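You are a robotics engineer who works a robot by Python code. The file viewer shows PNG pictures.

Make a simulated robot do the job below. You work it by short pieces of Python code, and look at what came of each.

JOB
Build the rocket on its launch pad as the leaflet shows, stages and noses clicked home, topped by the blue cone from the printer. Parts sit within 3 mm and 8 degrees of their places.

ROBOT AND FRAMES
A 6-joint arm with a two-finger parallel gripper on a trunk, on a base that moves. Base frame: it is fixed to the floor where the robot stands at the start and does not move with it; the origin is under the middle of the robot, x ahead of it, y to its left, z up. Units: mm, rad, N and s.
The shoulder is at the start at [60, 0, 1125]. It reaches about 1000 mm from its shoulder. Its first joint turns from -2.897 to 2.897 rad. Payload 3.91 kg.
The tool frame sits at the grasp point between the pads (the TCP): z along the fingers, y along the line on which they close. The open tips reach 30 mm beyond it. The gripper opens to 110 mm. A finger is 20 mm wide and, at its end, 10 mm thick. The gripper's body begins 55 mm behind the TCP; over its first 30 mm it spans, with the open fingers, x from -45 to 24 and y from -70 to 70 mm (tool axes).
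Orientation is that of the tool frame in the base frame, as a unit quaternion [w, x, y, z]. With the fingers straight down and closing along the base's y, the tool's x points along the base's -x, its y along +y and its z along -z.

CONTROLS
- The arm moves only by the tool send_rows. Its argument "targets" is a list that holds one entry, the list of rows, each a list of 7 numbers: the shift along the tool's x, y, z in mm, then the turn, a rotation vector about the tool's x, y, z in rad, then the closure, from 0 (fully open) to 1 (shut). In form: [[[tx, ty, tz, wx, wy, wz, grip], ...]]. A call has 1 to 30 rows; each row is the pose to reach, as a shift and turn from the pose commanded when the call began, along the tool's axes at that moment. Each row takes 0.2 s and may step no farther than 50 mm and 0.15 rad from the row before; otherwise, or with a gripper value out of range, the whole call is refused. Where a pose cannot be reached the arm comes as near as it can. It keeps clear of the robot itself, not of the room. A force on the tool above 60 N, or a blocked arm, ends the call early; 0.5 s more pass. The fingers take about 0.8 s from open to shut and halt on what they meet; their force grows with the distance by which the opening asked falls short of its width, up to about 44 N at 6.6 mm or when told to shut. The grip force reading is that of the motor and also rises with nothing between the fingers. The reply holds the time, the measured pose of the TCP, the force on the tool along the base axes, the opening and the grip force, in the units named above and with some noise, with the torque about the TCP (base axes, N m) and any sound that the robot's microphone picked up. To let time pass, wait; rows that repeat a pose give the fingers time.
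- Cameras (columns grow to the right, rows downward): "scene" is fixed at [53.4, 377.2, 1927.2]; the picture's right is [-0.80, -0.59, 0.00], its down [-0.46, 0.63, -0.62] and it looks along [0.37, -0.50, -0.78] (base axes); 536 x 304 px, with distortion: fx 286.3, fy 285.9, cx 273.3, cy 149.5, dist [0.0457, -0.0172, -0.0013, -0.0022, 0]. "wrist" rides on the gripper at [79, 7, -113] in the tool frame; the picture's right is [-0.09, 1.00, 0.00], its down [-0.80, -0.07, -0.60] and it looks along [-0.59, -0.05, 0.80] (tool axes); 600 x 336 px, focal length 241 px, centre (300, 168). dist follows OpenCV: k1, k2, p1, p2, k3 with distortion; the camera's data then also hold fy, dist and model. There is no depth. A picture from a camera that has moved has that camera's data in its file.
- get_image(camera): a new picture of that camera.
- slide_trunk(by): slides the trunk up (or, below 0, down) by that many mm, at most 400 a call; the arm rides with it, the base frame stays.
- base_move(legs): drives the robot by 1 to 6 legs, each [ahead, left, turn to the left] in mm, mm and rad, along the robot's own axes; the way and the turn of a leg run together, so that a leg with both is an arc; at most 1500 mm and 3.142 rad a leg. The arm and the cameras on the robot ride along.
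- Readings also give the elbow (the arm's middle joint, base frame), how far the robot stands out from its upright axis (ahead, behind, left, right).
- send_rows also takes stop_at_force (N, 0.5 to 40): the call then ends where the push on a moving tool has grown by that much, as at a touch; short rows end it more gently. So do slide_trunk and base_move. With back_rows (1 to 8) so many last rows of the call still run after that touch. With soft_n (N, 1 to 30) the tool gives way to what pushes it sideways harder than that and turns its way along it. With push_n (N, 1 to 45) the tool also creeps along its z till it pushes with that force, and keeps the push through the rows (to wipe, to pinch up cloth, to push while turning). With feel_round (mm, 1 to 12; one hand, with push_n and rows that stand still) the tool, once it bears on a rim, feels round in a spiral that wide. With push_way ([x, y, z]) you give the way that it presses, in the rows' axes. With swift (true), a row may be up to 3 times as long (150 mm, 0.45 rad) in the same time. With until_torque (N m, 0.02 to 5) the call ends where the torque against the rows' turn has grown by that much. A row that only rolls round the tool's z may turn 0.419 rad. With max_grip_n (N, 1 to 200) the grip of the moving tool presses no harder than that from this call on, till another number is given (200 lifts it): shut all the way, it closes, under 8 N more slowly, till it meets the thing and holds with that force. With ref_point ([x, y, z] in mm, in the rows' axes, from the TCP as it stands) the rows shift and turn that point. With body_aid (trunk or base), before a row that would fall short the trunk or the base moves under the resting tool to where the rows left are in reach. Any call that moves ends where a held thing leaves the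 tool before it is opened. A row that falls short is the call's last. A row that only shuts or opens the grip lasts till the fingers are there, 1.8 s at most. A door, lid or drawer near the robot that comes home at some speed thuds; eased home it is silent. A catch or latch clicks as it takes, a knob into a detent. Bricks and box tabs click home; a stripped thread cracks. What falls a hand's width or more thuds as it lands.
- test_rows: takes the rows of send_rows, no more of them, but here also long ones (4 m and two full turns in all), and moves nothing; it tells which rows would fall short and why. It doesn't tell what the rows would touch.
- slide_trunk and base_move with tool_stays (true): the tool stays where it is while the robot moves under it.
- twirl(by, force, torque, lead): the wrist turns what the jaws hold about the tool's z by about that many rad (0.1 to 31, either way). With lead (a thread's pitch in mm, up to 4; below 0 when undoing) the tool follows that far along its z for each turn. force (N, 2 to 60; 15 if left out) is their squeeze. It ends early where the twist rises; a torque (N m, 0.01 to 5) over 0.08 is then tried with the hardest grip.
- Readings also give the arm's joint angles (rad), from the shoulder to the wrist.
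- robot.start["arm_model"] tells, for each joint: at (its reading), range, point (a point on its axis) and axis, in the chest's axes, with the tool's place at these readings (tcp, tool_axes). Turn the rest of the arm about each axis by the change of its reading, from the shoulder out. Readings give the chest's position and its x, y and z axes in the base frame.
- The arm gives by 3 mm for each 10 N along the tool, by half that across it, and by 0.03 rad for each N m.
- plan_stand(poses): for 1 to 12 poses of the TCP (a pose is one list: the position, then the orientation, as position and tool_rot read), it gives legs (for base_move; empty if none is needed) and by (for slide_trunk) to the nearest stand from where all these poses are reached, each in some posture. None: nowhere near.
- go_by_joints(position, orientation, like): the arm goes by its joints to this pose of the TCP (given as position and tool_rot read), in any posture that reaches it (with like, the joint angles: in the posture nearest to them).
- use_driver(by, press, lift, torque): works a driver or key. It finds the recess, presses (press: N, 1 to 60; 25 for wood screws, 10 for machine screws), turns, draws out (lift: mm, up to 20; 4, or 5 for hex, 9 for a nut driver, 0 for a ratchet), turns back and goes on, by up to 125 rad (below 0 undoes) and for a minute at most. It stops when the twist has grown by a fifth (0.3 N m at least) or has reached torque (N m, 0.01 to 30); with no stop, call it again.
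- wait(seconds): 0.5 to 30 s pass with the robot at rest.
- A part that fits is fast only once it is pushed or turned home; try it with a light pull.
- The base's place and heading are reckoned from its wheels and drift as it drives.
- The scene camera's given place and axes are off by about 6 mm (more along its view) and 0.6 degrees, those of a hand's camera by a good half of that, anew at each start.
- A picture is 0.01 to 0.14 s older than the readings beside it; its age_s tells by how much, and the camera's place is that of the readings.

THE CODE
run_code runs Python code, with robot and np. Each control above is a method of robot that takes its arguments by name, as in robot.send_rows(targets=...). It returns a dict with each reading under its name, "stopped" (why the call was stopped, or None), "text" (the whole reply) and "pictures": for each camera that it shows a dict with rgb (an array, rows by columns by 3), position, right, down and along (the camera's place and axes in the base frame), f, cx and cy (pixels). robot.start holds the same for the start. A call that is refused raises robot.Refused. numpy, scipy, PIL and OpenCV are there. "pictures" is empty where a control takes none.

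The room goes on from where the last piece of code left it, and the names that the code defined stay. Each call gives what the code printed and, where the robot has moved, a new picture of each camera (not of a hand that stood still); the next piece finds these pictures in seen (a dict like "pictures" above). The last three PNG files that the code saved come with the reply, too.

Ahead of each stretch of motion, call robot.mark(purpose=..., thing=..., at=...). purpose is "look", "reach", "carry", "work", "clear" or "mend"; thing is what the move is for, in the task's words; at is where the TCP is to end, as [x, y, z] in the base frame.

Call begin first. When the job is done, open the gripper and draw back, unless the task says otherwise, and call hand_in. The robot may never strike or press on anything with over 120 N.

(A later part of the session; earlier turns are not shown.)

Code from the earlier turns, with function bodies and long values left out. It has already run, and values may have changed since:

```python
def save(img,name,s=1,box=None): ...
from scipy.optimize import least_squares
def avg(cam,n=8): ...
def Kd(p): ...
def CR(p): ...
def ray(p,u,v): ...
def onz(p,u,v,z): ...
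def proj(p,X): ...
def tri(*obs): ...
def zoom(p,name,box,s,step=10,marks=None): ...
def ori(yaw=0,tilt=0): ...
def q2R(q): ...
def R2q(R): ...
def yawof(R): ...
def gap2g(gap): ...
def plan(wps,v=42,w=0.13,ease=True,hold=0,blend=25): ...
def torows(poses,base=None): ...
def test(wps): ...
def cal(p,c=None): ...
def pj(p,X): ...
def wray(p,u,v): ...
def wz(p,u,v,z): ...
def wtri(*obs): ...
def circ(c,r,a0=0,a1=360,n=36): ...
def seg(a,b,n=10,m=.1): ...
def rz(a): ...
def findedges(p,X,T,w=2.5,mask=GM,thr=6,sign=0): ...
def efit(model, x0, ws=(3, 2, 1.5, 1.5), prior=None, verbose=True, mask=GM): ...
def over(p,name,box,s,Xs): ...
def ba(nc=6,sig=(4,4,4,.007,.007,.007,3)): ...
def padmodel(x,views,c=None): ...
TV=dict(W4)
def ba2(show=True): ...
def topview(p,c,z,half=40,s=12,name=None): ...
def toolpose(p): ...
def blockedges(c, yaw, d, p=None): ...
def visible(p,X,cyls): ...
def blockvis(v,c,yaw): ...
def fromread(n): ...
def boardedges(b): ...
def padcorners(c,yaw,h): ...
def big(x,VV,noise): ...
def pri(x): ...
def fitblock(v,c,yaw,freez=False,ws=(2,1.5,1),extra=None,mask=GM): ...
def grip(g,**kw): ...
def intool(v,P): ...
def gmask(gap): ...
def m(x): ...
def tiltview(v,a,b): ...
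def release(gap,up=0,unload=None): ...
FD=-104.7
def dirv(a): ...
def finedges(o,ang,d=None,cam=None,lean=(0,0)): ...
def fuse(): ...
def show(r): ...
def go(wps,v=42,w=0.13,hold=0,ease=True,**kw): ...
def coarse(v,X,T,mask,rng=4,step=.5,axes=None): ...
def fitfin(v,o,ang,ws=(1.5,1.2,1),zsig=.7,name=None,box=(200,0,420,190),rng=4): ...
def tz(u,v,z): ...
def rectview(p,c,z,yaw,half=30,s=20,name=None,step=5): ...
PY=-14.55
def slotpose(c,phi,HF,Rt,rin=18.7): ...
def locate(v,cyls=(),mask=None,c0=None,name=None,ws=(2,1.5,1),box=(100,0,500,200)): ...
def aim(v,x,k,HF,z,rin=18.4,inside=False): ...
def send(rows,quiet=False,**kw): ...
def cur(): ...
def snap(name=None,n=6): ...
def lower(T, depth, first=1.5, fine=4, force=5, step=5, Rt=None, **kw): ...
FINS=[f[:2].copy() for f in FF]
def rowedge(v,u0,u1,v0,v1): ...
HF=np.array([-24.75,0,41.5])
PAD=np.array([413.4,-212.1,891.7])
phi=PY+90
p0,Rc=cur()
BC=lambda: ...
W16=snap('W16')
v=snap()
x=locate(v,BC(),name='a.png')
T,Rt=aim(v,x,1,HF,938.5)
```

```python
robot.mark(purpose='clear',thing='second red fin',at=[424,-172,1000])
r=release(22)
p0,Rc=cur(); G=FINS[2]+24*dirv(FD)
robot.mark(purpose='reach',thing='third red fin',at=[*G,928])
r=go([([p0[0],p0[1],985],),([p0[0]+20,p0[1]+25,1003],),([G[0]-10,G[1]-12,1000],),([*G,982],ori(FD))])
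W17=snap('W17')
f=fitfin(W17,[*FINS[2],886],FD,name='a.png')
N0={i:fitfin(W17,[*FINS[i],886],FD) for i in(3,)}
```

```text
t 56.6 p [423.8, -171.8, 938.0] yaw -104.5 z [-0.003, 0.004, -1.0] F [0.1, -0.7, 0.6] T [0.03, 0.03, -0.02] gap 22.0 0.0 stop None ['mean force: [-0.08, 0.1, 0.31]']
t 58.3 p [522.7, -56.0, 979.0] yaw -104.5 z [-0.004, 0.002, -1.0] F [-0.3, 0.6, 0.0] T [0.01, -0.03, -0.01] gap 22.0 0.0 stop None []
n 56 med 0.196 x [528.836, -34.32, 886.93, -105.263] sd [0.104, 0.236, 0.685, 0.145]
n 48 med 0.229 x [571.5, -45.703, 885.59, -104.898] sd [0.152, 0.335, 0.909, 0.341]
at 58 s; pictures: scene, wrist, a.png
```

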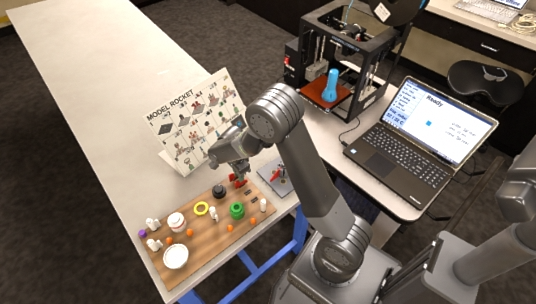

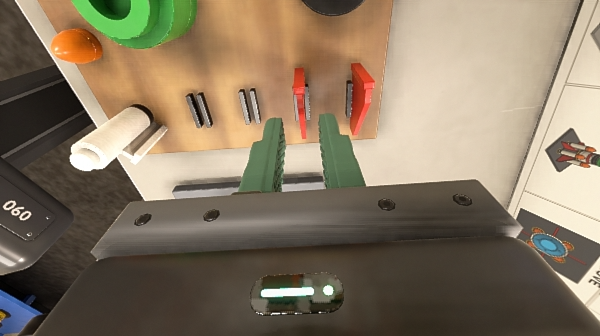

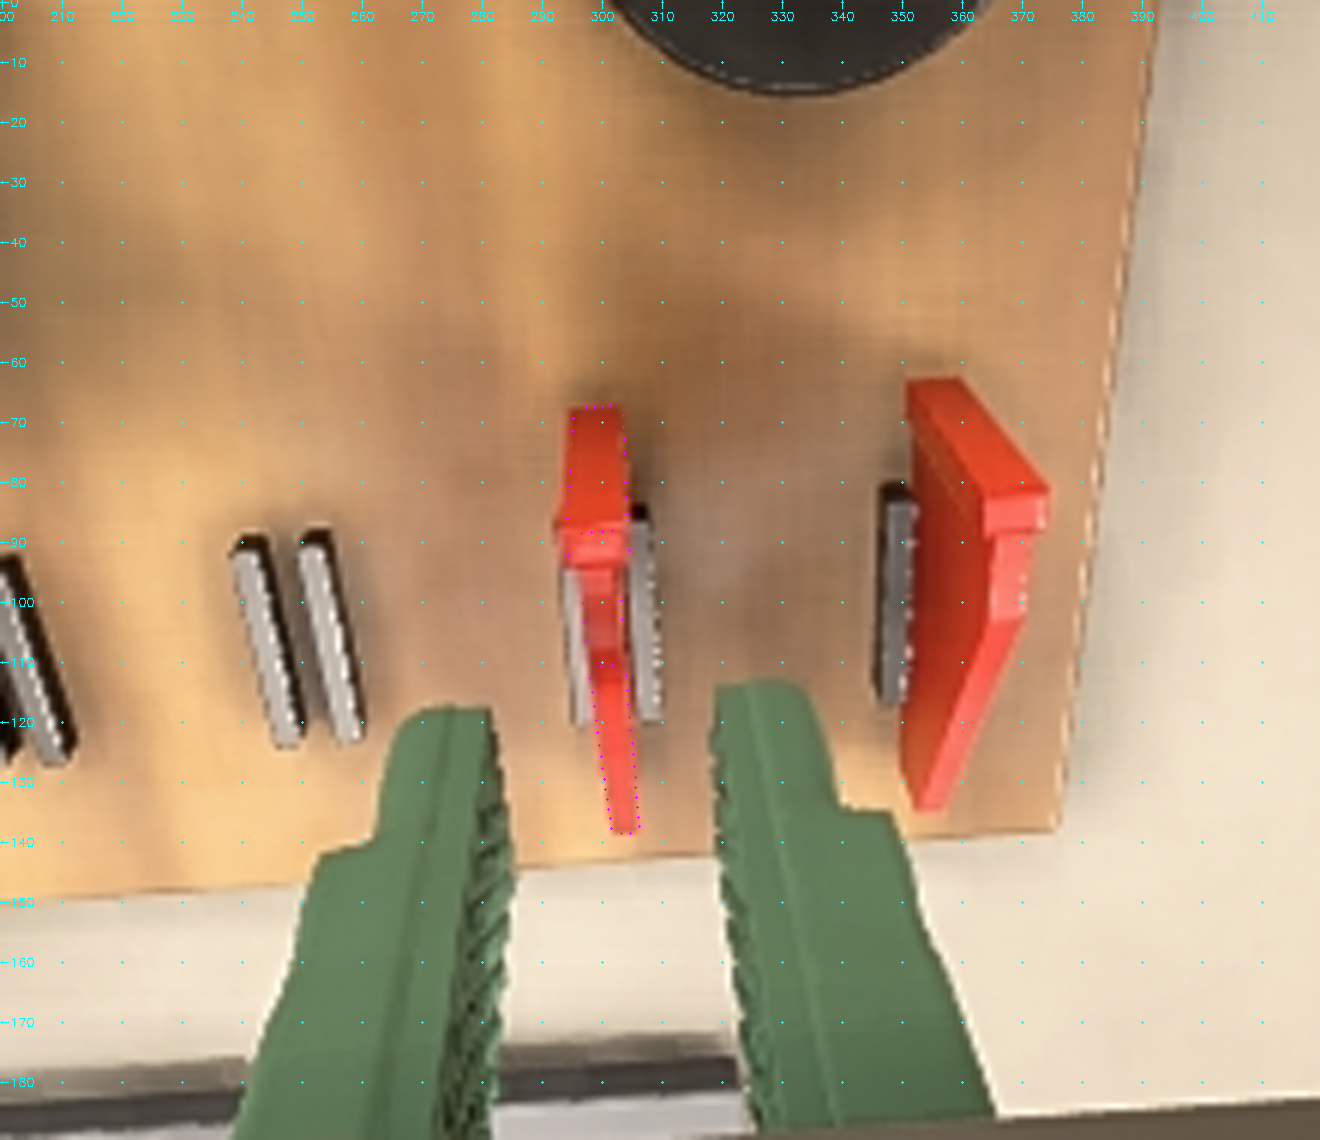

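```python
G=f[:2]+24.3*dirv(FD)
r=go([([*G,927],ori(FD))],v=25)
r=grip(1.0)
W18=snap('W18')
n3=fitfin(W18,[*N0[3][:2],885.7],FD,rng=2.5); zt=W18['tcp'][2]-n3[2]; print(zt)
f2=fitfin(W18,[f[0],f[1],n3[2]],FD,rng=2.5,name='a.png',box=(250,50,420,190))
print(intool(W18,f2[:3]))
save(W17['rgb'],'b.png',10,(500,110,600,300))
```

```text
t 59.5 p [523.5, -57.9, 930.3] yaw -104.5 z [0.002, -0.004, -1.0] F [-0.4, 0.2, 0.3] T [0.0, 0.01, 0.0] gap 22.0 0.0 stop None []
t 60.3 p [523.5, -57.9, 930.5] yaw -105.0 z [-0.001, -0.005, -1.0] F [-0.4, -0.2, 1.4] T [-0.04, 0.0, -0.02] gap 2.8 43.6 stop None ['mean force: [0.44, 0.06, -0.45]']
n 59 med 0.206 x [573.425, -47.941, 881.08, -102.369] sd [0.172, 0.374, 0.696, 0.206]
49.39785672647736
n 12 med 0.077 x [529.718, -36.496, 881.08, -105.538] sd [0.041, 0.093, 0.271, 1.81]
[22.52  0.47 49.29]
at 60 s; pictures: scene, wrist, a.png, b.png
```

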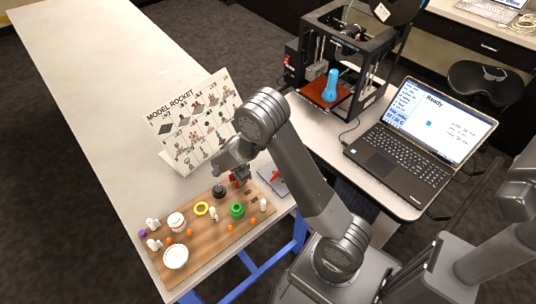

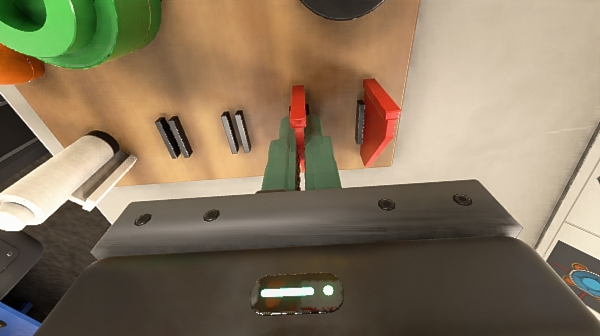

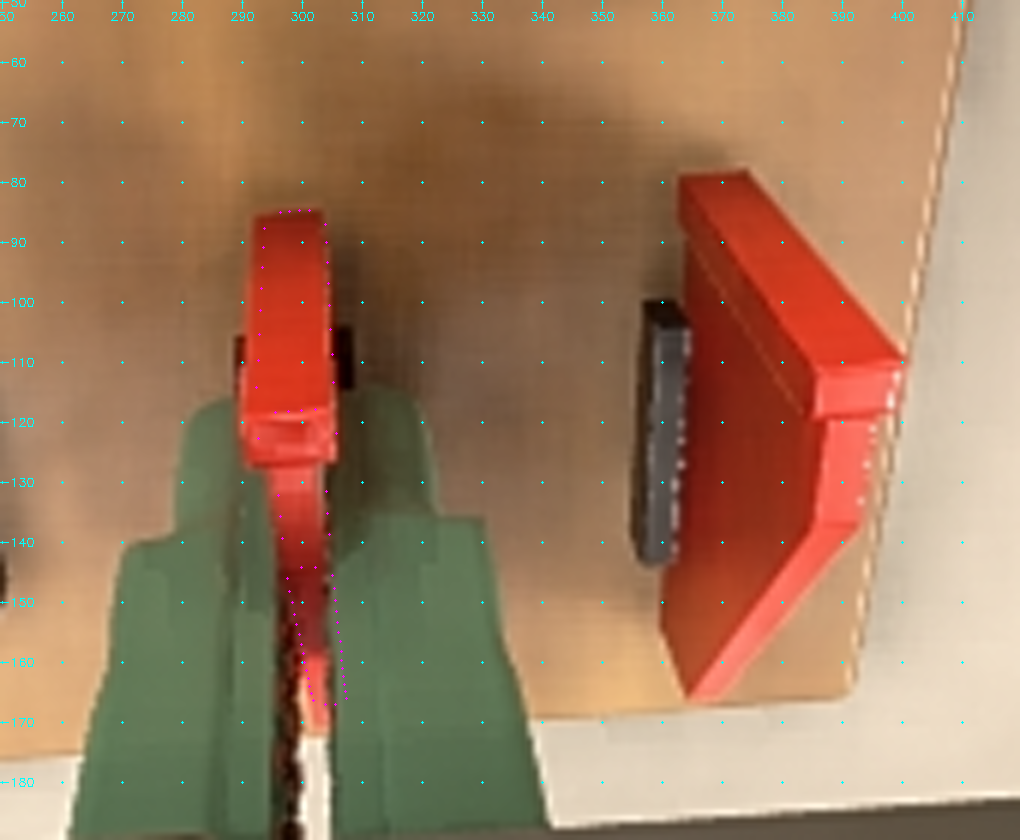

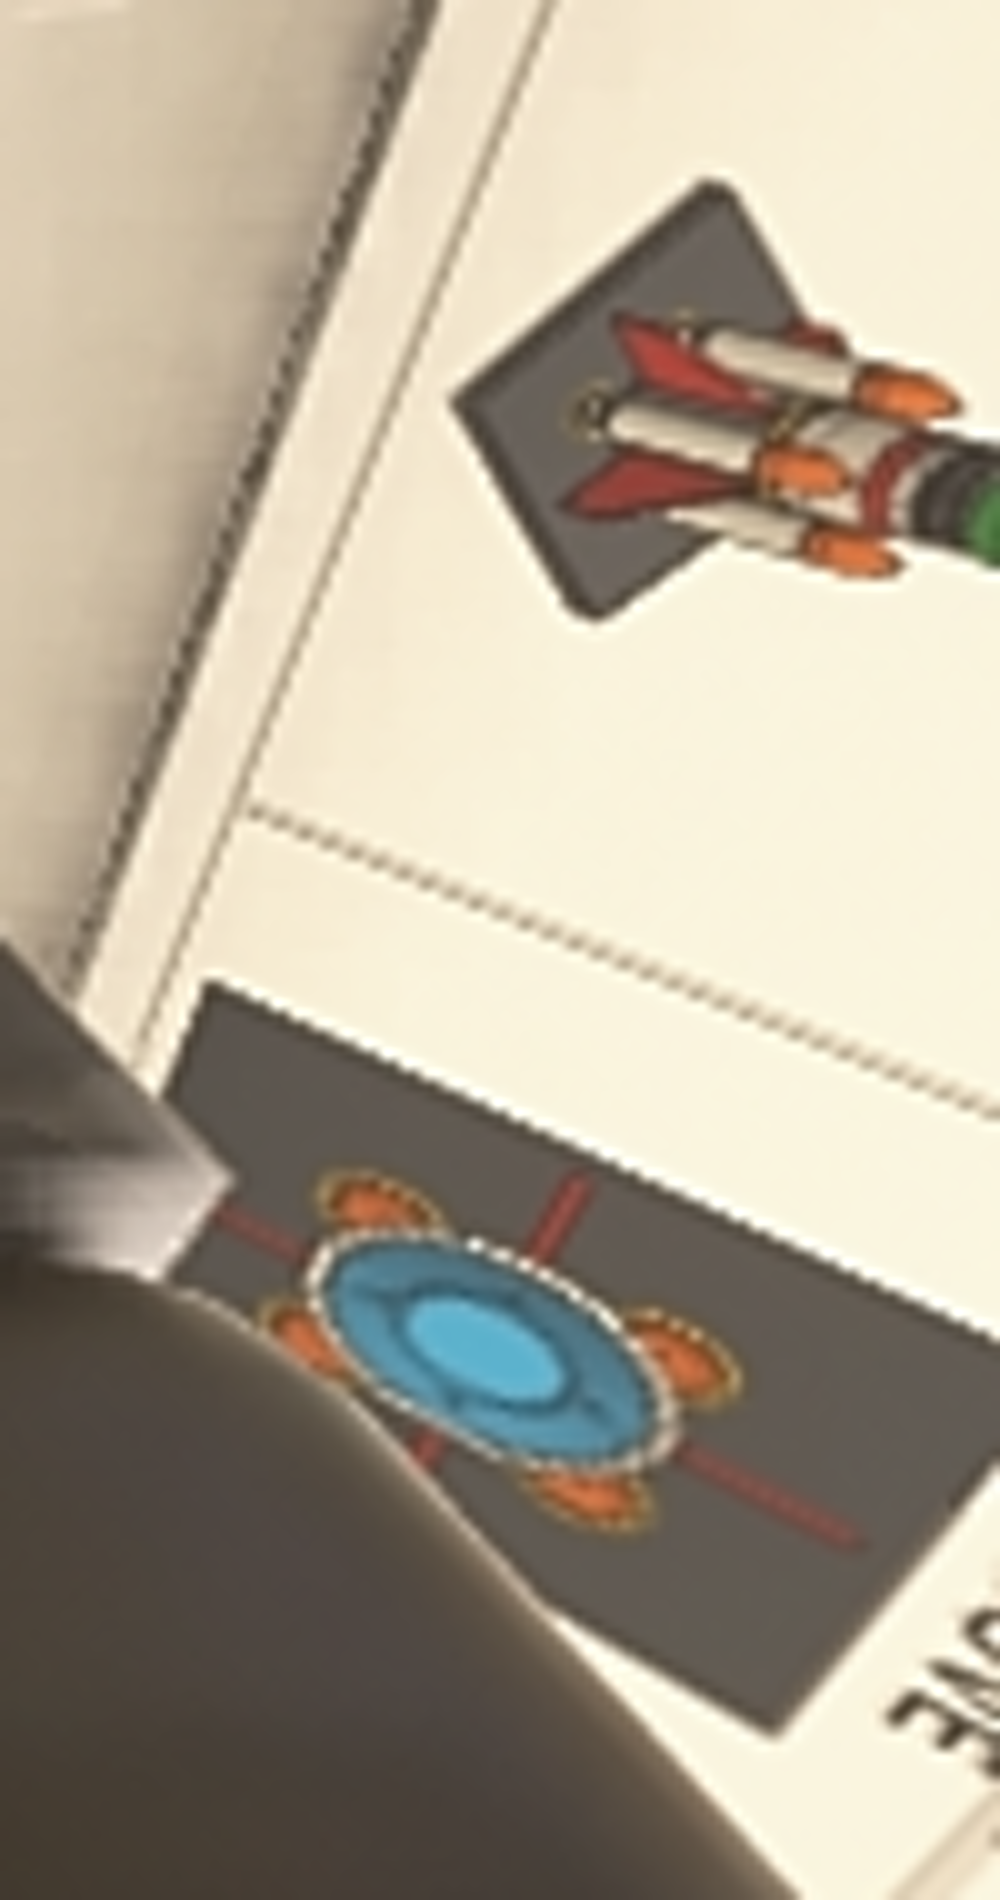

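```python
obs=[(rowedge(W18,294,301,80,90),[0,0,0]),(rowedge(W18,293,302,114,121),[0,0,-49.7]),(rowedge(W18,302,303,168,176),[-57,0,-14]),(126.7,[-4.5,0,-49.7])]
print([o[0] for o in obs])
s=least_squares(lambda x:[pj(cal(TV),np.array([x[0],0,x[1]])+d)[0,1]-v for v,d in obs],[24,44]); print(s.x,s.fun)
print(wz(W18,368.7,78.3,885.7),wz(W18,393,110.3,935.4),wz(W18,366,166,899.7))
print(pj(cal(TV),[[s.x[0],y,s.x[1]-z] for z in(0,49.7) for y in(-3.5,3.5)]))
```

```text
[np.float64(84.72133322413335), np.float64(119.15697838892702), np.float64(172.40538518736847), 126.7]
[26.48 39.17] [-1.1   0.09 -1.29  1.56]
[572.86 -46.29 885.7 ] [572.64 -45.67 935.4 ] [ 557.65 -102.58  899.7 ]
[[291.62  84.12]
 [303.01  83.13]
 [288.98 119.87]
 [304.58 118.62]]
at 60 s; pictures: none, as the robot has not moved
```

```python
for zt in(42.5,44.5): print(zt,tz(297.6,84.8,zt),tz(297.2,118.3,zt-49.7),tz(297.8,126.7,zt-49.7),tz(303,172.3,zt-14)+[57,0,0])
zoom(W18,'a.png',(280,78,320,180),12,step=5)
```

```text
42.5 [24.69  0.   42.5 ] [25.36  0.07 -7.2 ] [21.07 -0.04 -7.2 ] [22.93 -1.32 28.5 ]
44.5 [24.05 -0.06 44.5 ] [24.42 -0.02 -5.2 ] [20.04 -0.14 -5.2 ] [21.38 -1.42 30.5 ]
at 60 s; pictures: a.png
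```

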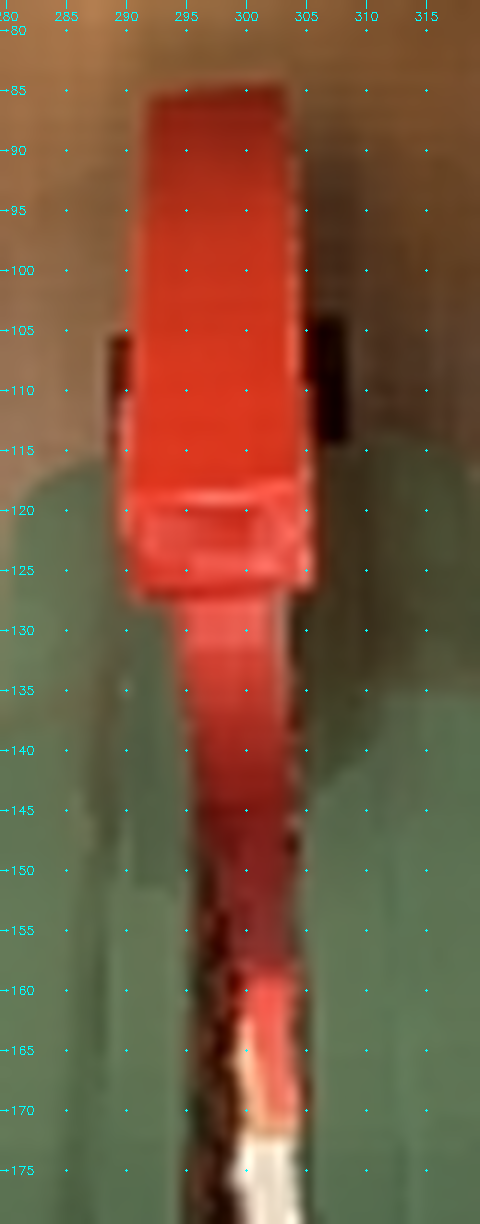

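```python
HF=np.array([24.2,0,44.5]); PAD=np.array([413.0,-212.2,891.7]); PY=-14.5
phi=PY; Rt=ori(phi); T=slotpose(PAD,phi,HF,Rt,18.4); print(T)
p0,Rc=cur()
robot.mark(purpose='carry',thing='third red fin',at=[T[0],T[1],941])
r=go([(p0+[0,0,25],),([p0[0]-5,p0[1]-15,1000],ori(-90)),([T[0]+5,T[1]+12,1020],Rt),([T[0],T[1],1001],Rt)],w=.14)
W19=snap('W19')
def fincyls(ks):
    return [(*(PAD[:2]+rr*dirv(PY+90*k)),4,892,min(948,948-(rr-33.4)*36/42)) for k in ks for rr in np.arange(28,77,3.)]
BC=lambda ks=():[(PAD[0],PAD[1],30,892,948),(PAD[0],PAD[1],15,948,966)]+fincyls(ks)
x=locate(W19,BC((1,-1)),name='a.png'); T,Rt=aim(W19,x,0,HF,995,inside=True)
bb,X=fitblock(W19,[x[0],x[1],x[2]+55.7],x[3],mask=gmask(3))
over(cal(W19),'b.png',(240,0,360,140),9,[X])
```

```text
[ 454.24 -222.87    0.  ]
t 64.1 p [452.8, -222.4, 999.8] yaw -14.7 z [0.004, 0.001, -1.0] F [0.0, -1.5, -0.4] T [-0.01, -0.02, 0.01] gap 2.8 43.8 stop None []
n 78 med 0.085 x [413.574, -212.304, 890.697, -14.51, -0.069, -0.115] sd [0.051, 0.051, 0.055, 0.023, 0.367, 0.373]
shift [ 2.16 -0.83 -5.79] in tool [-2.28 -0.26  5.8 ]
n 103 med 0.176 x [413.386, -212.652, -14.516, 946.397] sd [0.028, 0.029, 0.063, 0.0]
at 64 s; pictures: scene, wrist, a.png, b.png
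```

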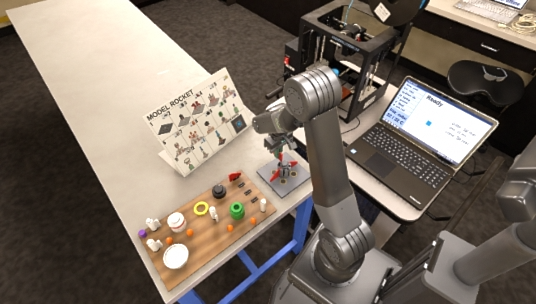

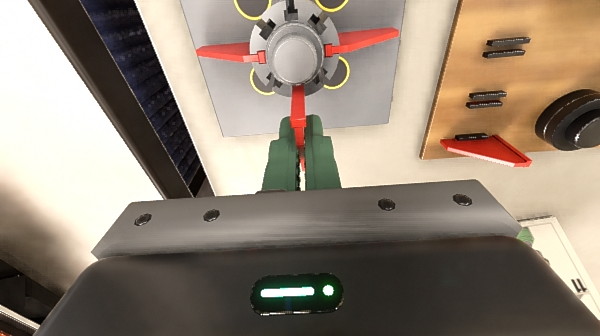

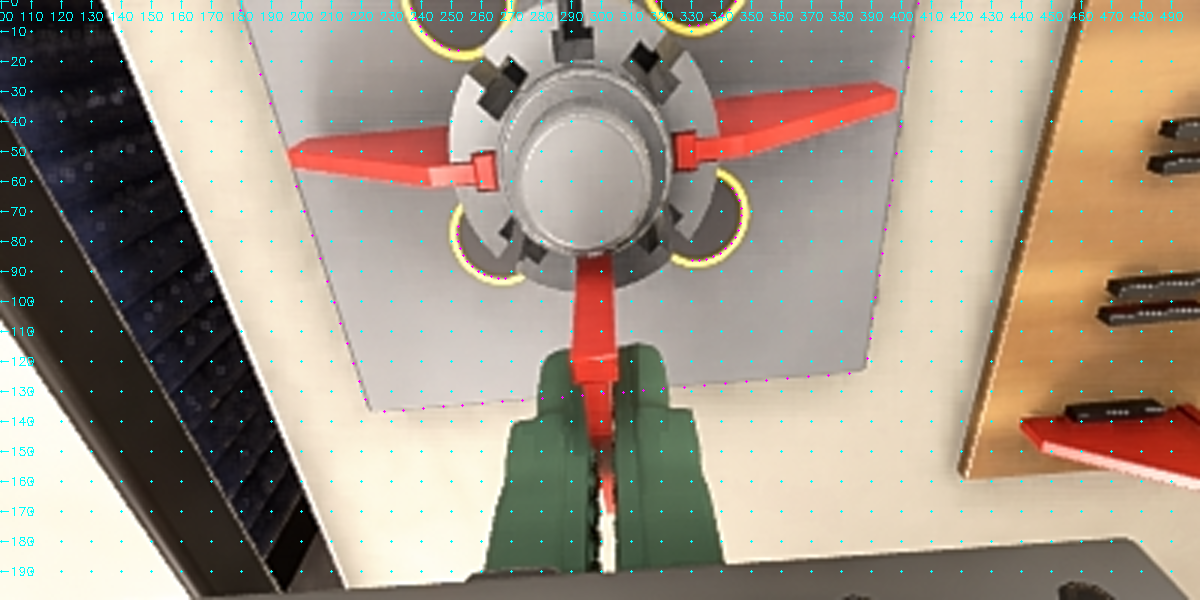

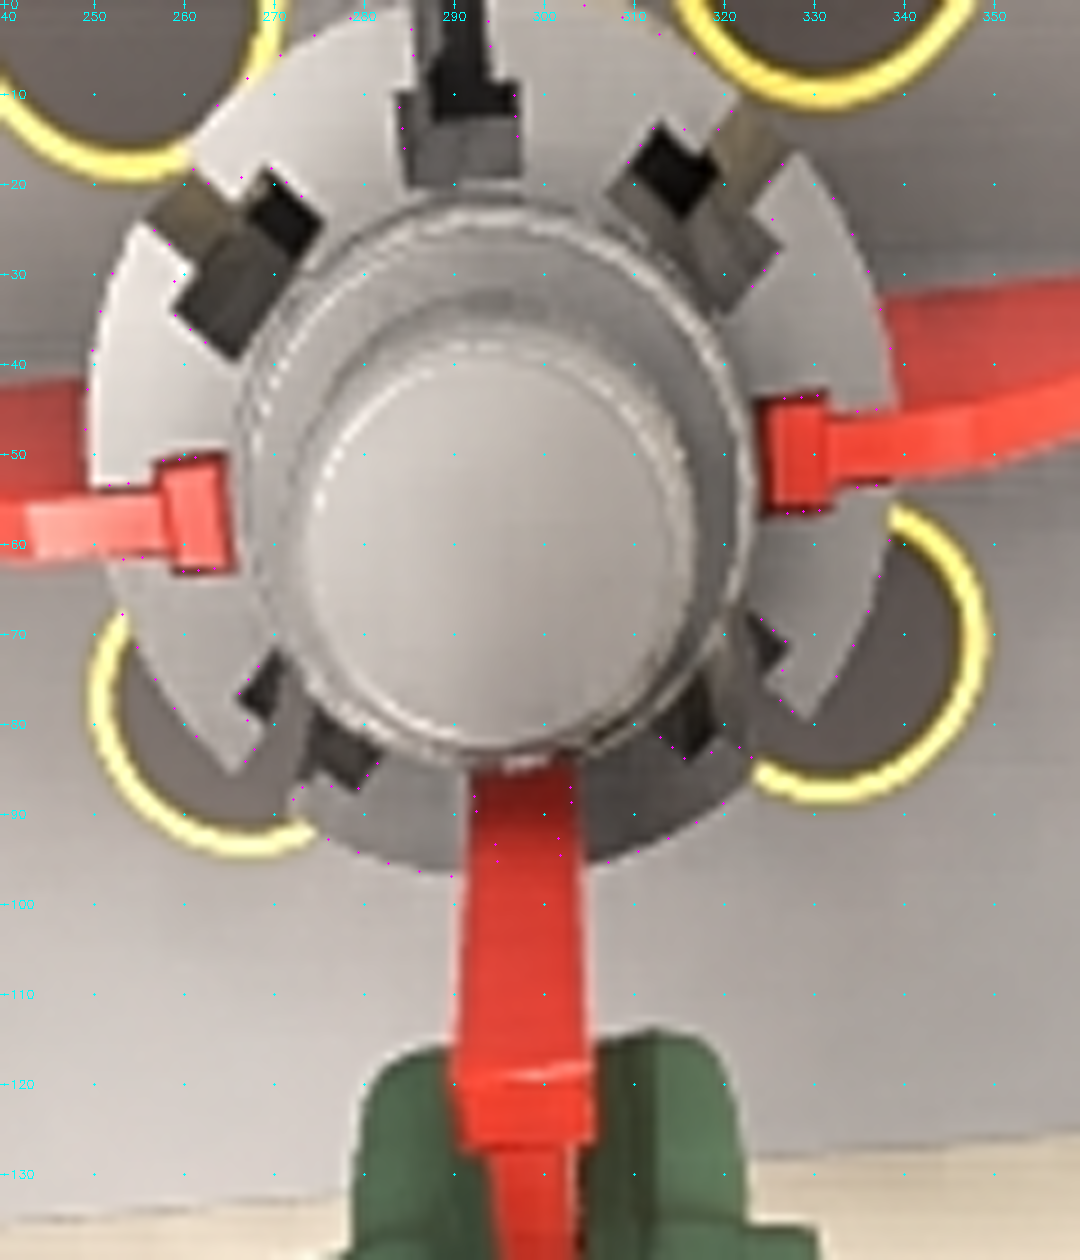

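```python
BOFF=np.array([-.15,-.3,0]); T,Rt=aim(W19,x,0,HF,994.5,inside=True)
r=go([(T,)],v=2.5,ease=False)
v=snap(); x=locate(v,BC((1,-1))); T,Rt=aim(v,x,0,HF,992,inside=True)
r=lower(T,58,first=.5,force=6)
v=snap(); x=locate(v,BC((1,-1,0)),name='a.png'); T,Rt=aim(v,x,0,HF,941.5,inside=True)
```

```text
shift [ 1.91 -0.83 -6.29] in tool [-2.04 -0.33  6.3 ]
t 65.0 p [455.2, -223.2, 994.3] yaw -14.8 z [0.005, -0.001, -1.0] F [-0.7, 1.5, 0.3] T [-0.01, 0.01, -0.03] gap 2.8 43.8 stop None []
n 77 med 0.126 x [414.047, -212.527, 890.9, -14.559, 0.099, -0.039] sd [0.073, 0.075, 0.081, 0.036, 0.543, 0.547]
shift [-0.03 -0.35 -3.13] in tool [-0.05 -0.35  3.13]
t 68.5 p [455.8, -223.7, 940.1] yaw -14.8 z [0.004, 0.0, -1.0] F [0.1, -0.5, -1.1] T [0.0, -0.04, -0.03] gap 2.8 44.2 stop stopped in row 14: the force on the tool changed by as much as was asked; the commanded pose now lies on the row's line, as far along as the tool got []
n 56 med 0.115 x [414.403, -212.731, 890.78, -14.56, 0.323, 0.116] sd [0.043, 0.048, 0.049, 0.027, 0.515, 0.48]
shift [-0.32 -0.03  0.44] in tool [ 0.3  -0.11 -0.45]
at 68 s; pictures: scene, wrist, a.png
```

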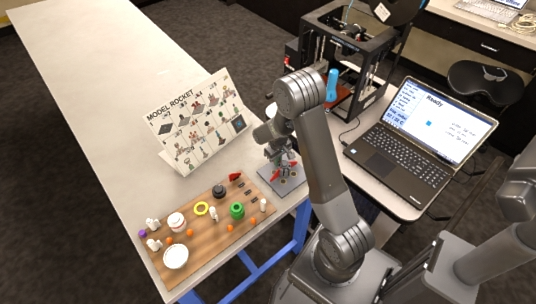

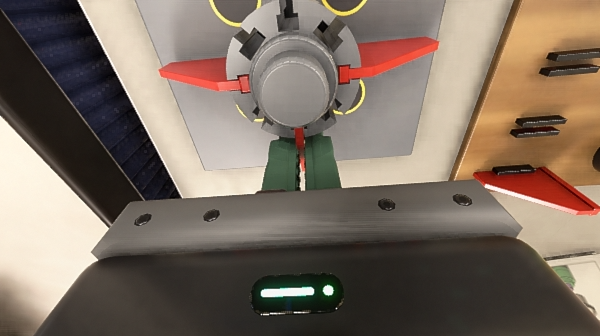

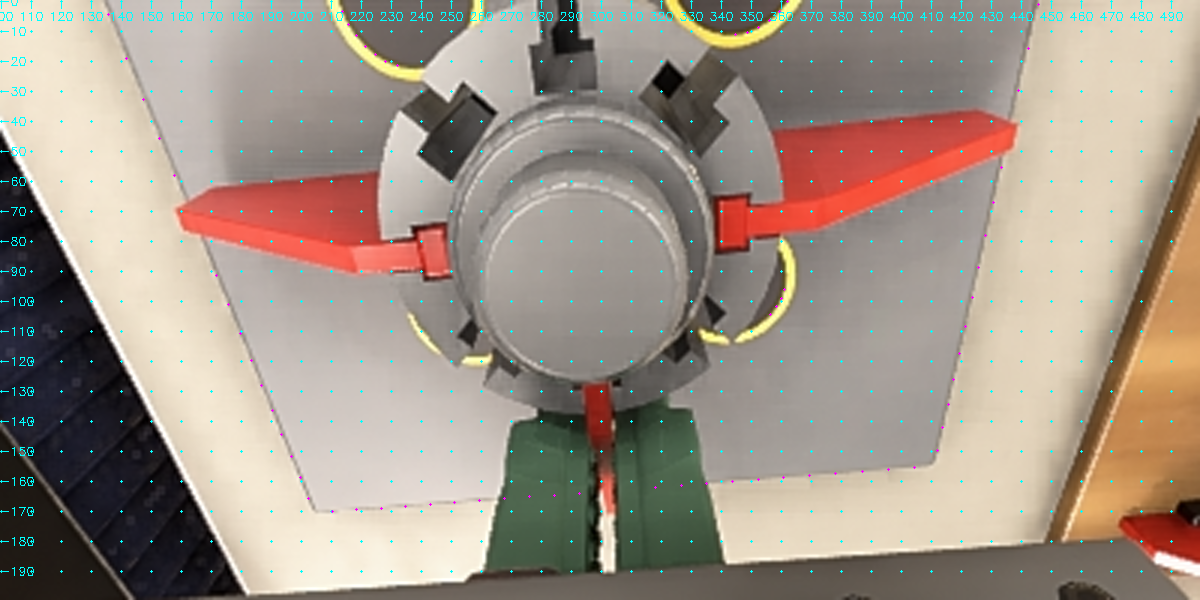

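```python
robot.mark(purpose='clear',thing='third red fin',at=[456,-224,1000])
r=release(22)
p0,Rc=cur(); FINS[3]=np.array([573.3,-45]); G=FINS[3]+24*dirv(FD)
robot.mark(purpose='reach',thing='fourth red fin',at=[*G,928])
r=go([([p0[0],p0[1],985],),([p0[0]+20,p0[1]+20,1005],ori(0)),([G[0]-6,G[1]-8,1000],ori(FD+176)),([*G,982],ori(FD+180))],w=.14)
W20=snap('W20')
f=fitfin(W20,[*FINS[3],885.7],FD,name='a.png',zsig=.3)
```

```text
t 69.2 p [455.0, -223.0, 939.7] yaw -14.7 z [0.003, 0.0, -1.0] F [0.3, 0.4, -0.2] T [-0.01, 0.03, 0.04] gap 22.1 0.1 stop None ['mean force: [0.11, 0.08, -0.01]']
t 72.6 p [567.8, -68.8, 982.7] yaw 75.2 z [-0.005, -0.002, -1.0] F [-0.5, 0.2, 0.0] T [-0.03, 0.01, 0.0] gap 22.1 0.0 stop None []
n 46 med 0.25 x [573.777, -44.554, 885.494, -104.783] sd [0.162, 0.17, 0.377, 0.257]
at 73 s; pictures: scene, wrist, a.png
```

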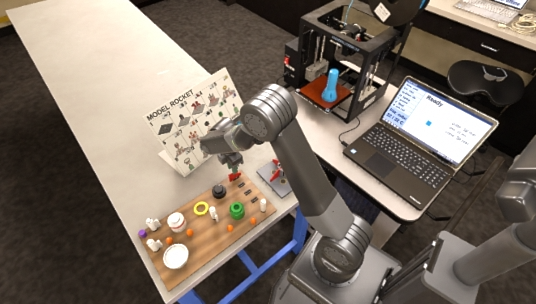

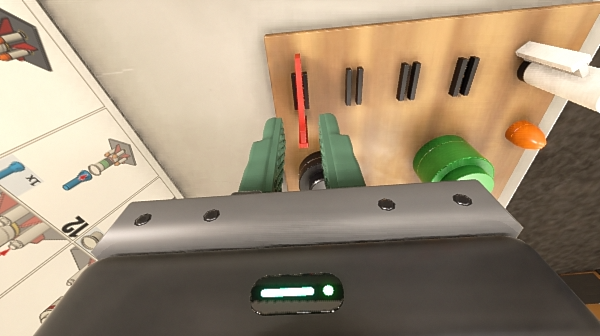

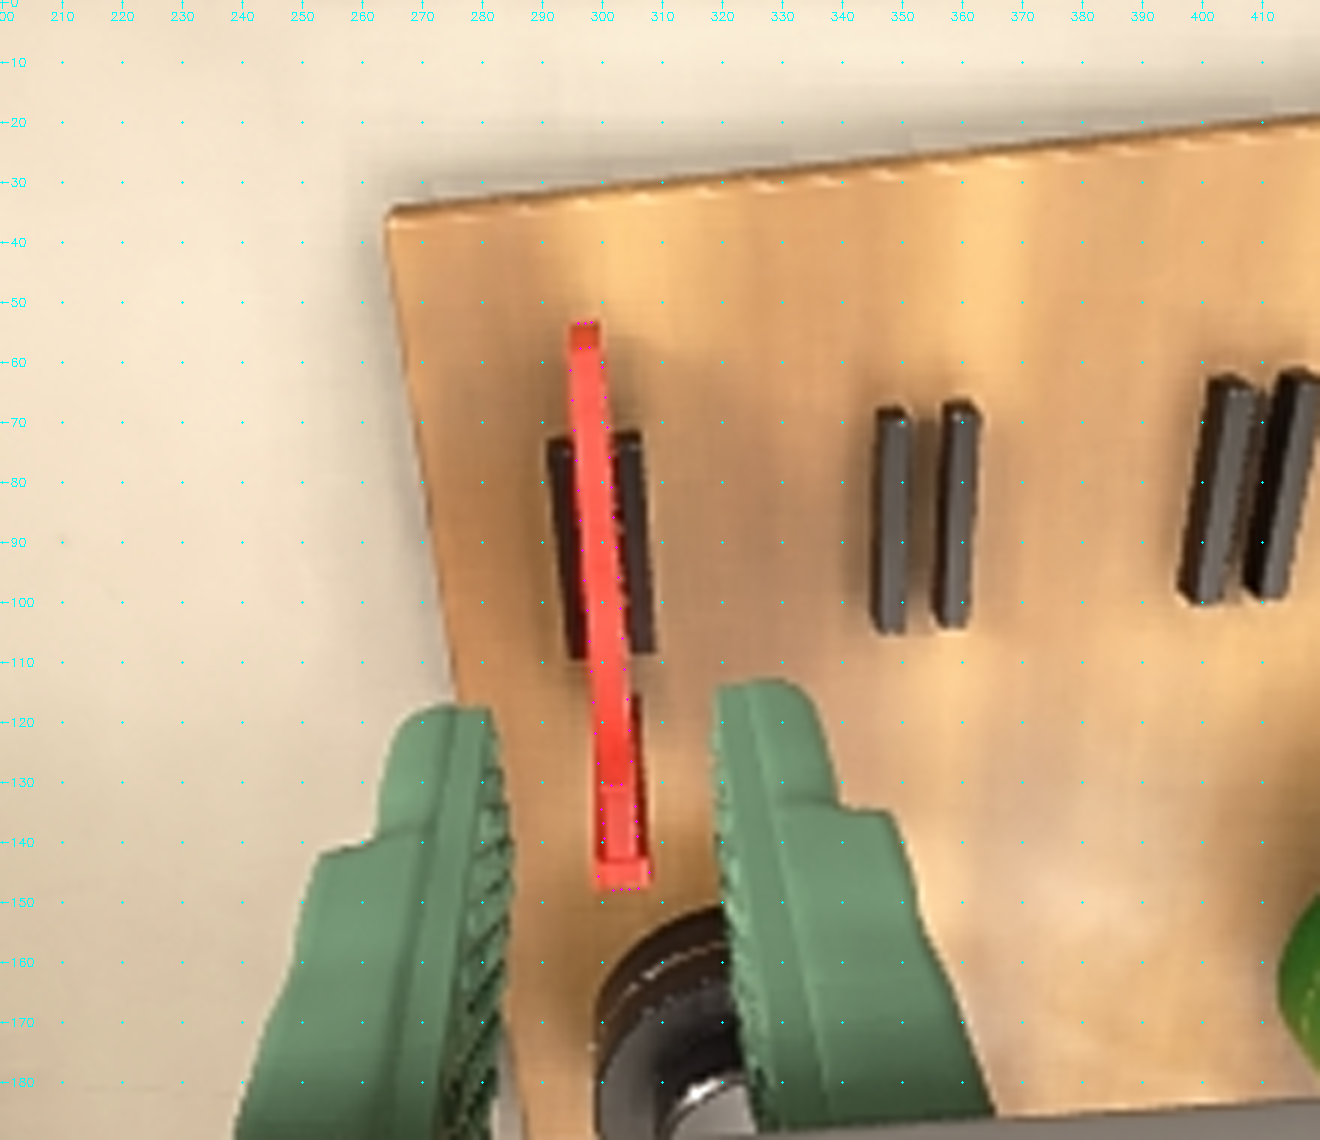

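```python
G=f[:2]+24.3*dirv(FD)
r=go([([*G,927.3],ori(FD+180))],v=25)
r=grip(1.0)
W21=snap('W21')
e=[rowedge(W21,295,298,66,76),rowedge(W21,295,298,77,84),rowedge(W21,301,303,172,185)]; print(e)
ref=[71.53,79.41,178.46]; offs=[[57,0,0],[57,0,-14],[15,0,-49.7]]; H0=np.array([-24.4,0,41.9])
bias=[pj(cal(TV),H0+d)[0,1]-v for v,d in zip(ref,offs)]
zt=W21['tcp'][2]-885.6
s=least_squares(lambda x:[pj(cal(TV),np.array([x[0],0,x[1]])+d)[0,1]-b_-v for v,d,b_ in zip(e,offs,bias)]+[(x[1]-zt)*.5],H0[[0,2]]); print(zt,s.x,s.fun)
HF=np.array([s.x[0],0,s.x[1]])
PAD=np.array([413.8,-212.4,891.3])
phi=PY+180; Rt=ori(PY); T=slotpose(PAD,phi,HF,Rt,18.4); print(T)
p0,Rc=cur()
robot.mark(purpose='carry',thing='fourth red fin',at=[T[0],T[1],939])
r=go([(p0+[0,0,25],),([p0[0]-20,p0[1]-8,1000],ori(62)),([T[0]+10,T[1]+22,1024],Rt),([T[0],T[1],1012],Rt),([T[0],T[1],998],Rt)],w=.14)
W22=snap('W22'); x=locate(W22,BC((1,-1,0)),name='a.png'); T,Rt=aim(W22,x,2,HF,992)
```

```text
t 73.8 p [567.5, -68.6, 928.5] yaw 75.6 z [-0.004, -0.001, -1.0] F [-0.2, -0.4, -0.2] T [-0.04, -0.01, 0.02] gap 22.1 0.0 stop None []
t 74.6 p [567.6, -69.2, 928.4] yaw 75.6 z [0.001, 0.002, -1.0] F [-0.3, 0.0, 1.4] T [-0.04, 0.03, 0.0] gap 3.0 43.6 stop None ['mean force: [0.17, -0.45, 0.24]']
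[np.float64(72.28847842187831), np.float64(80.20877324141196), np.float64(178.42350451454536)]
42.79249199165315 [-25.1   42.79] [ 0.02 -0.02  0.   -0.  ]
[ 371.68 -201.51    0.  ]
t 78.1 p [370.9, -201.3, 997.5] yaw -14.5 z [-0.001, -0.0, -1.0] F [0.4, -0.5, 0.0] T [0.0, 0.03, 0.01] gap 3.0 44.0 stop None []
n 113 med 0.127 x [413.408, -213.418, 891.038, -14.339, -0.58, -0.156] sd [0.08, 0.086, 0.099, 0.042, 0.679, 0.561]
shift [ 0.16 -1.68 -5.77] in tool [-0.58 -1.59  5.77]
at 78 s; pictures: scene, wrist, a.png
```

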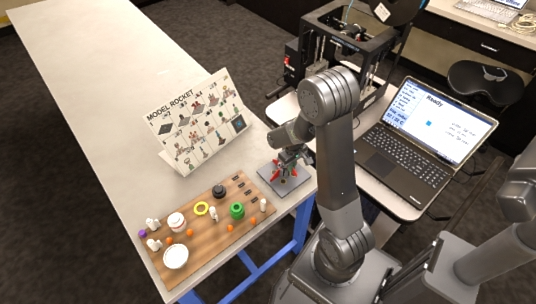

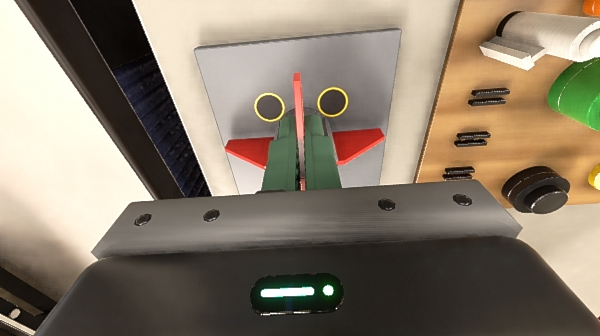

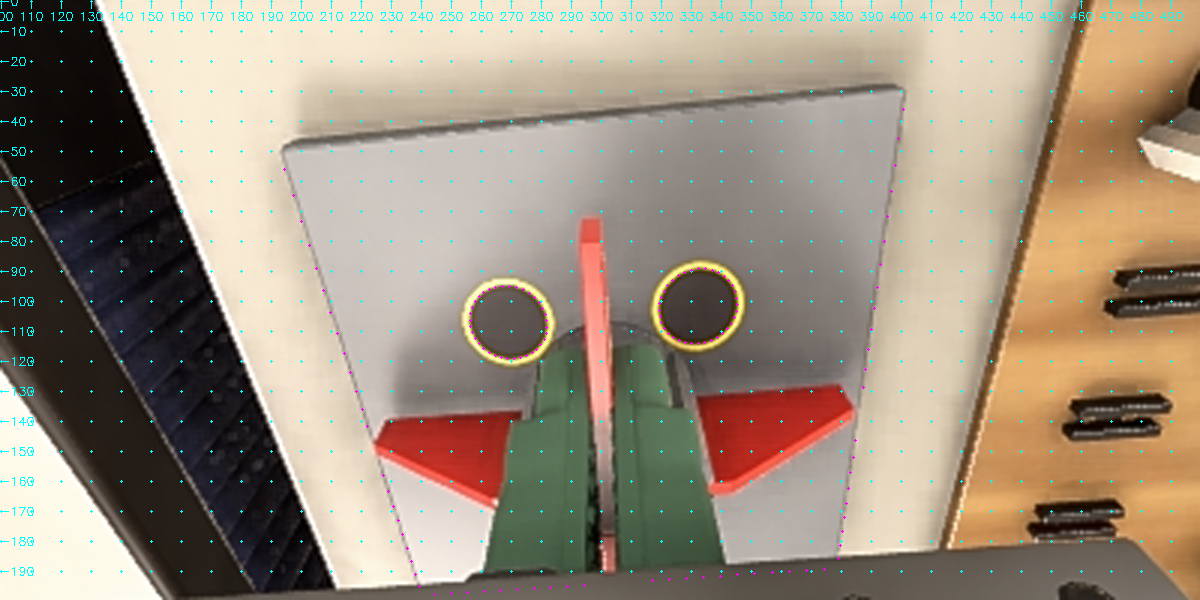

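```python
T,Rt=aim(W22,x,2,HF,992.7)
r=go([(T,)],v=2.5,ease=False)
v=snap(); x=locate(v,BC((1,-1,0))); T,Rt=aim(v,x,2,HF,992)
r=lower(T,58,first=.5,force=6)
v=snap(); x=locate(v,BC((1,-1,0)),name='a.png'); T,Rt=aim(v,x,2,HF,939.8)
```

```text
shift [ 0.16 -1.68 -5.07] in tool [-0.58 -1.59  5.07]
t 79.0 p [372.0, -202.0, 990.7] yaw -14.4 z [-0.0, -0.002, -1.0] F [-0.9, 0.4, 0.3] T [0.02, -0.01, -0.03] gap 3.0 44.1 stop None []
n 109 med 0.143 x [414.149, -212.944, 890.807, -14.319, -0.55, -0.282] sd [0.087, 0.091, 0.102, 0.047, 0.745, 0.661]
shift [-0.16 -0.44  0.82] in tool [ 0.04 -0.47 -0.82]
t 80.2 p [370.1, -203.1, 989.6] yaw -14.5 z [-0.0, -0.001, -1.0] F [-0.8, -0.2, 2.0] T [-0.02, -0.02, 0.0] gap 3.0 43.9 stop stopped in row 4: the force on the tool changed by as much as was asked; the commanded pose now lies on the row's line, as far along as the tool got []
n 107 med 0.115 x [413.017, -213.83, 890.843, -14.38, -1.448, -0.266] sd [0.071, 0.116, 0.086, 0.04, 1.006, 0.53]
shift [  0.62  -0.26 -50.27] in tool [-0.67 -0.07 50.27]
at 80 s; pictures: scene, wrist, a.png
```

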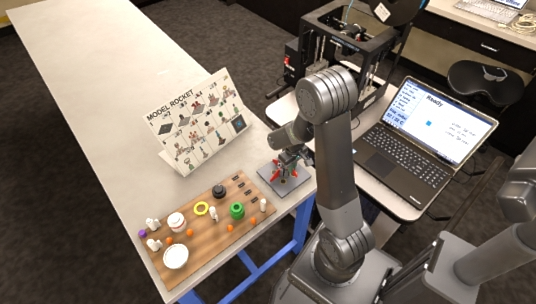

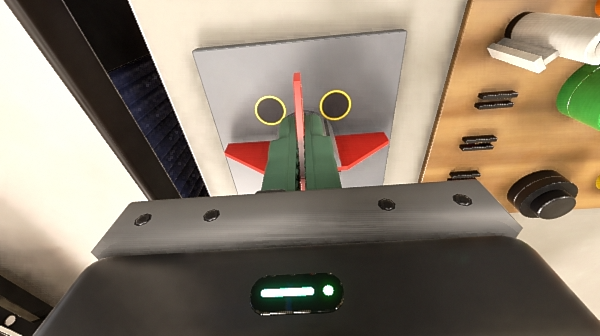

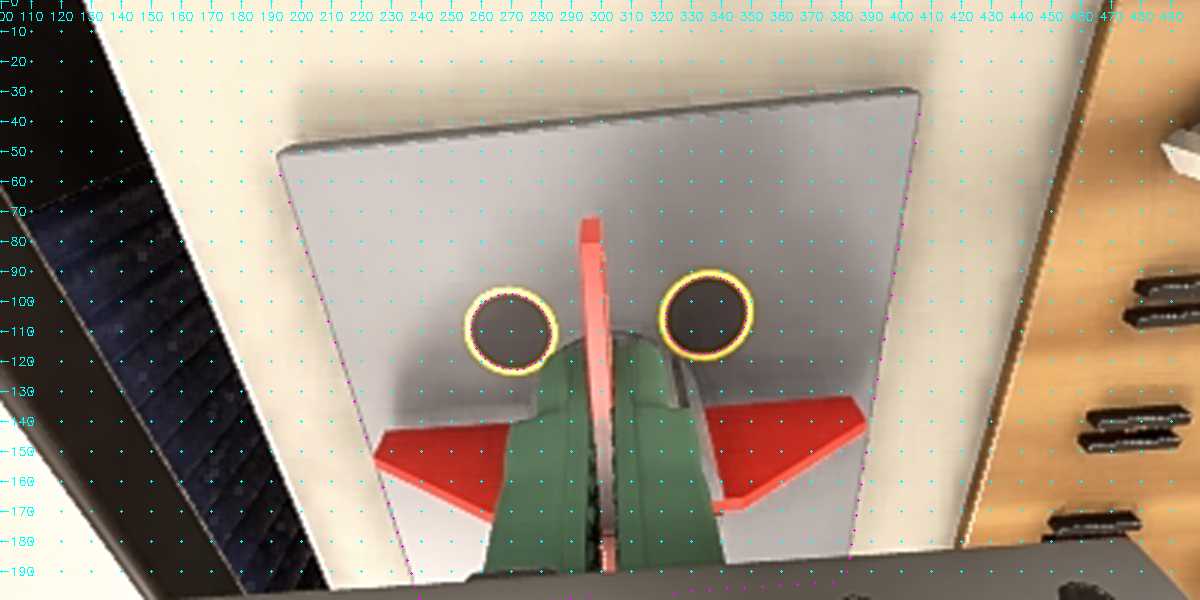

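```python
r=lower(T,54,first=-0.8,force=6)
v=snap(); x=locate(v,BC((1,-1,0)),name='a.png'); T,Rt=aim(v,x,2,HF,939.8)
```

```text
t 81.7 p [371.9, -202.8, 989.8] yaw -14.4 z [-0.0, 0.0, -1.0] F [-0.2, -0.4, 0.4] T [0.02, -0.02, -0.02] gap 3.0 44.5 stop stopped in row 5: the force on the tool changed by as much as was asked; the commanded pose now lies on the row's line, as far along as the tool got []
n 107 med 0.139 x [413.78, -212.853, 890.968, -14.255, -0.983, -0.458] sd [0.093, 0.114, 0.107, 0.05, 0.97, 0.712]
shift [ -0.42   0.33 -50.29] in tool [ 0.47  0.21 50.29]
at 82 s; pictures: scene, wrist, a.png
```

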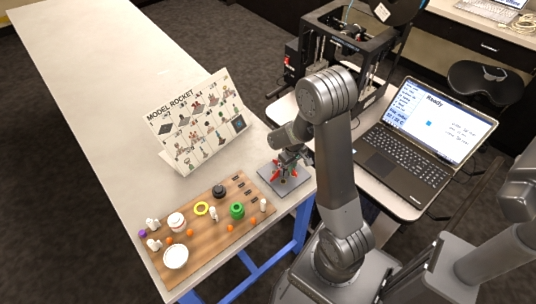

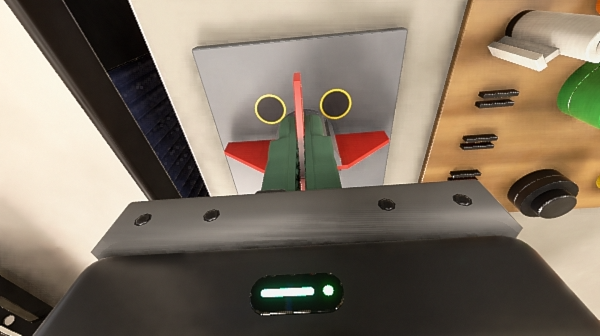

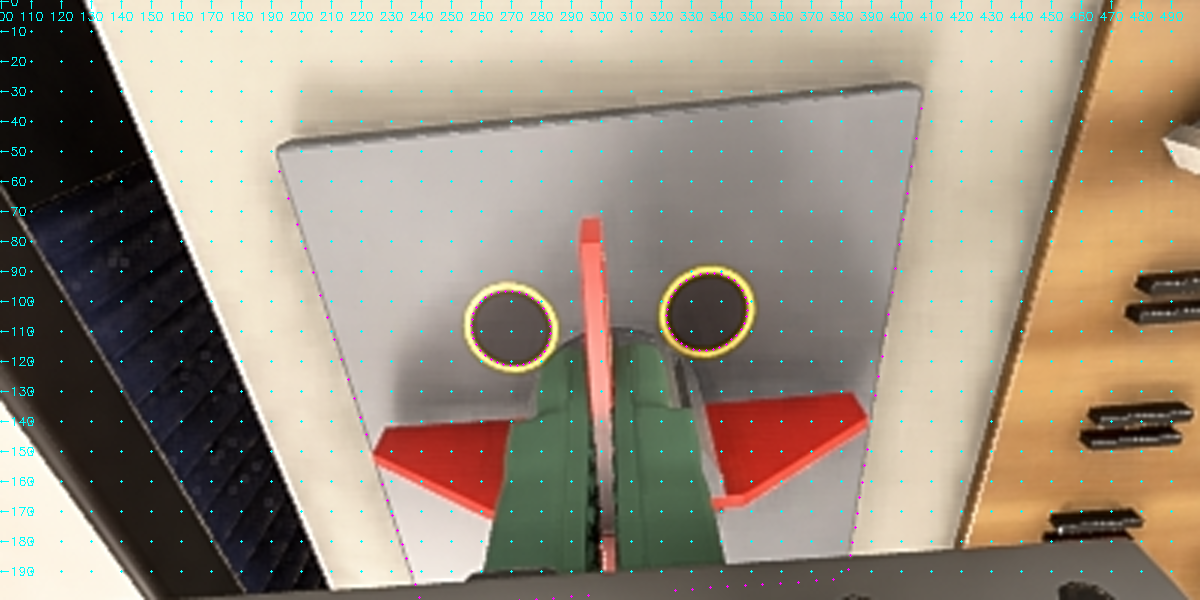

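```python
for k in(1,-1):
    ph=x[3]+90*k; o=np.r_[x[:2]+18.4*dirv(ph),x[2]+5]
    ff=fitfin(v,o,ph,rng=1,zsig=.1); print(k,rz(-x[3])@(ff[:3]-o),ff[3]-ph)
def m(y): return [(cal(v),*circ([y[0],y[1],x[2]-.5],28,x[3]+180-40,x[3]+180+40,40))]
M=gmask(3); M[:,292:305]=1
y=efit(m,x[:2],ws=(1.5,1),mask=M); print(rz(-x[3])@np.r_[y-x[:2],0])
over(cal(v),'a.png',(215,85,400,190),7,[m(y)[0][1]])
print([rowedge(v,295,298,66,76),rowedge(v,295,298,77,84),rowedge(v,301,303,172,185)])
```

```text
n 27 med 0.058 x [417.427, -194.576, 895.966, 73.499] sd [0.12, 0.115, 0.033, 0.163]
1 [-0.96  0.21 -0.  ] -2.246376986491555
n 22 med 0.041 x [408.115, -231.032, 895.967, -102.52] sd [0.199, 0.076, 0.033, 0.252]
-1 [-1.01 -0.61 -0.  ] 1.7350167678249875
n 17 med 0.059 x [414.227, -212.806] sd [0.034, 0.07]
[0.42 0.16 0.  ]
[np.float64(72.39579557009205), np.float64(80.41072259794886), np.float64(178.17299004487717)]
at 82 s; pictures: a.png
```

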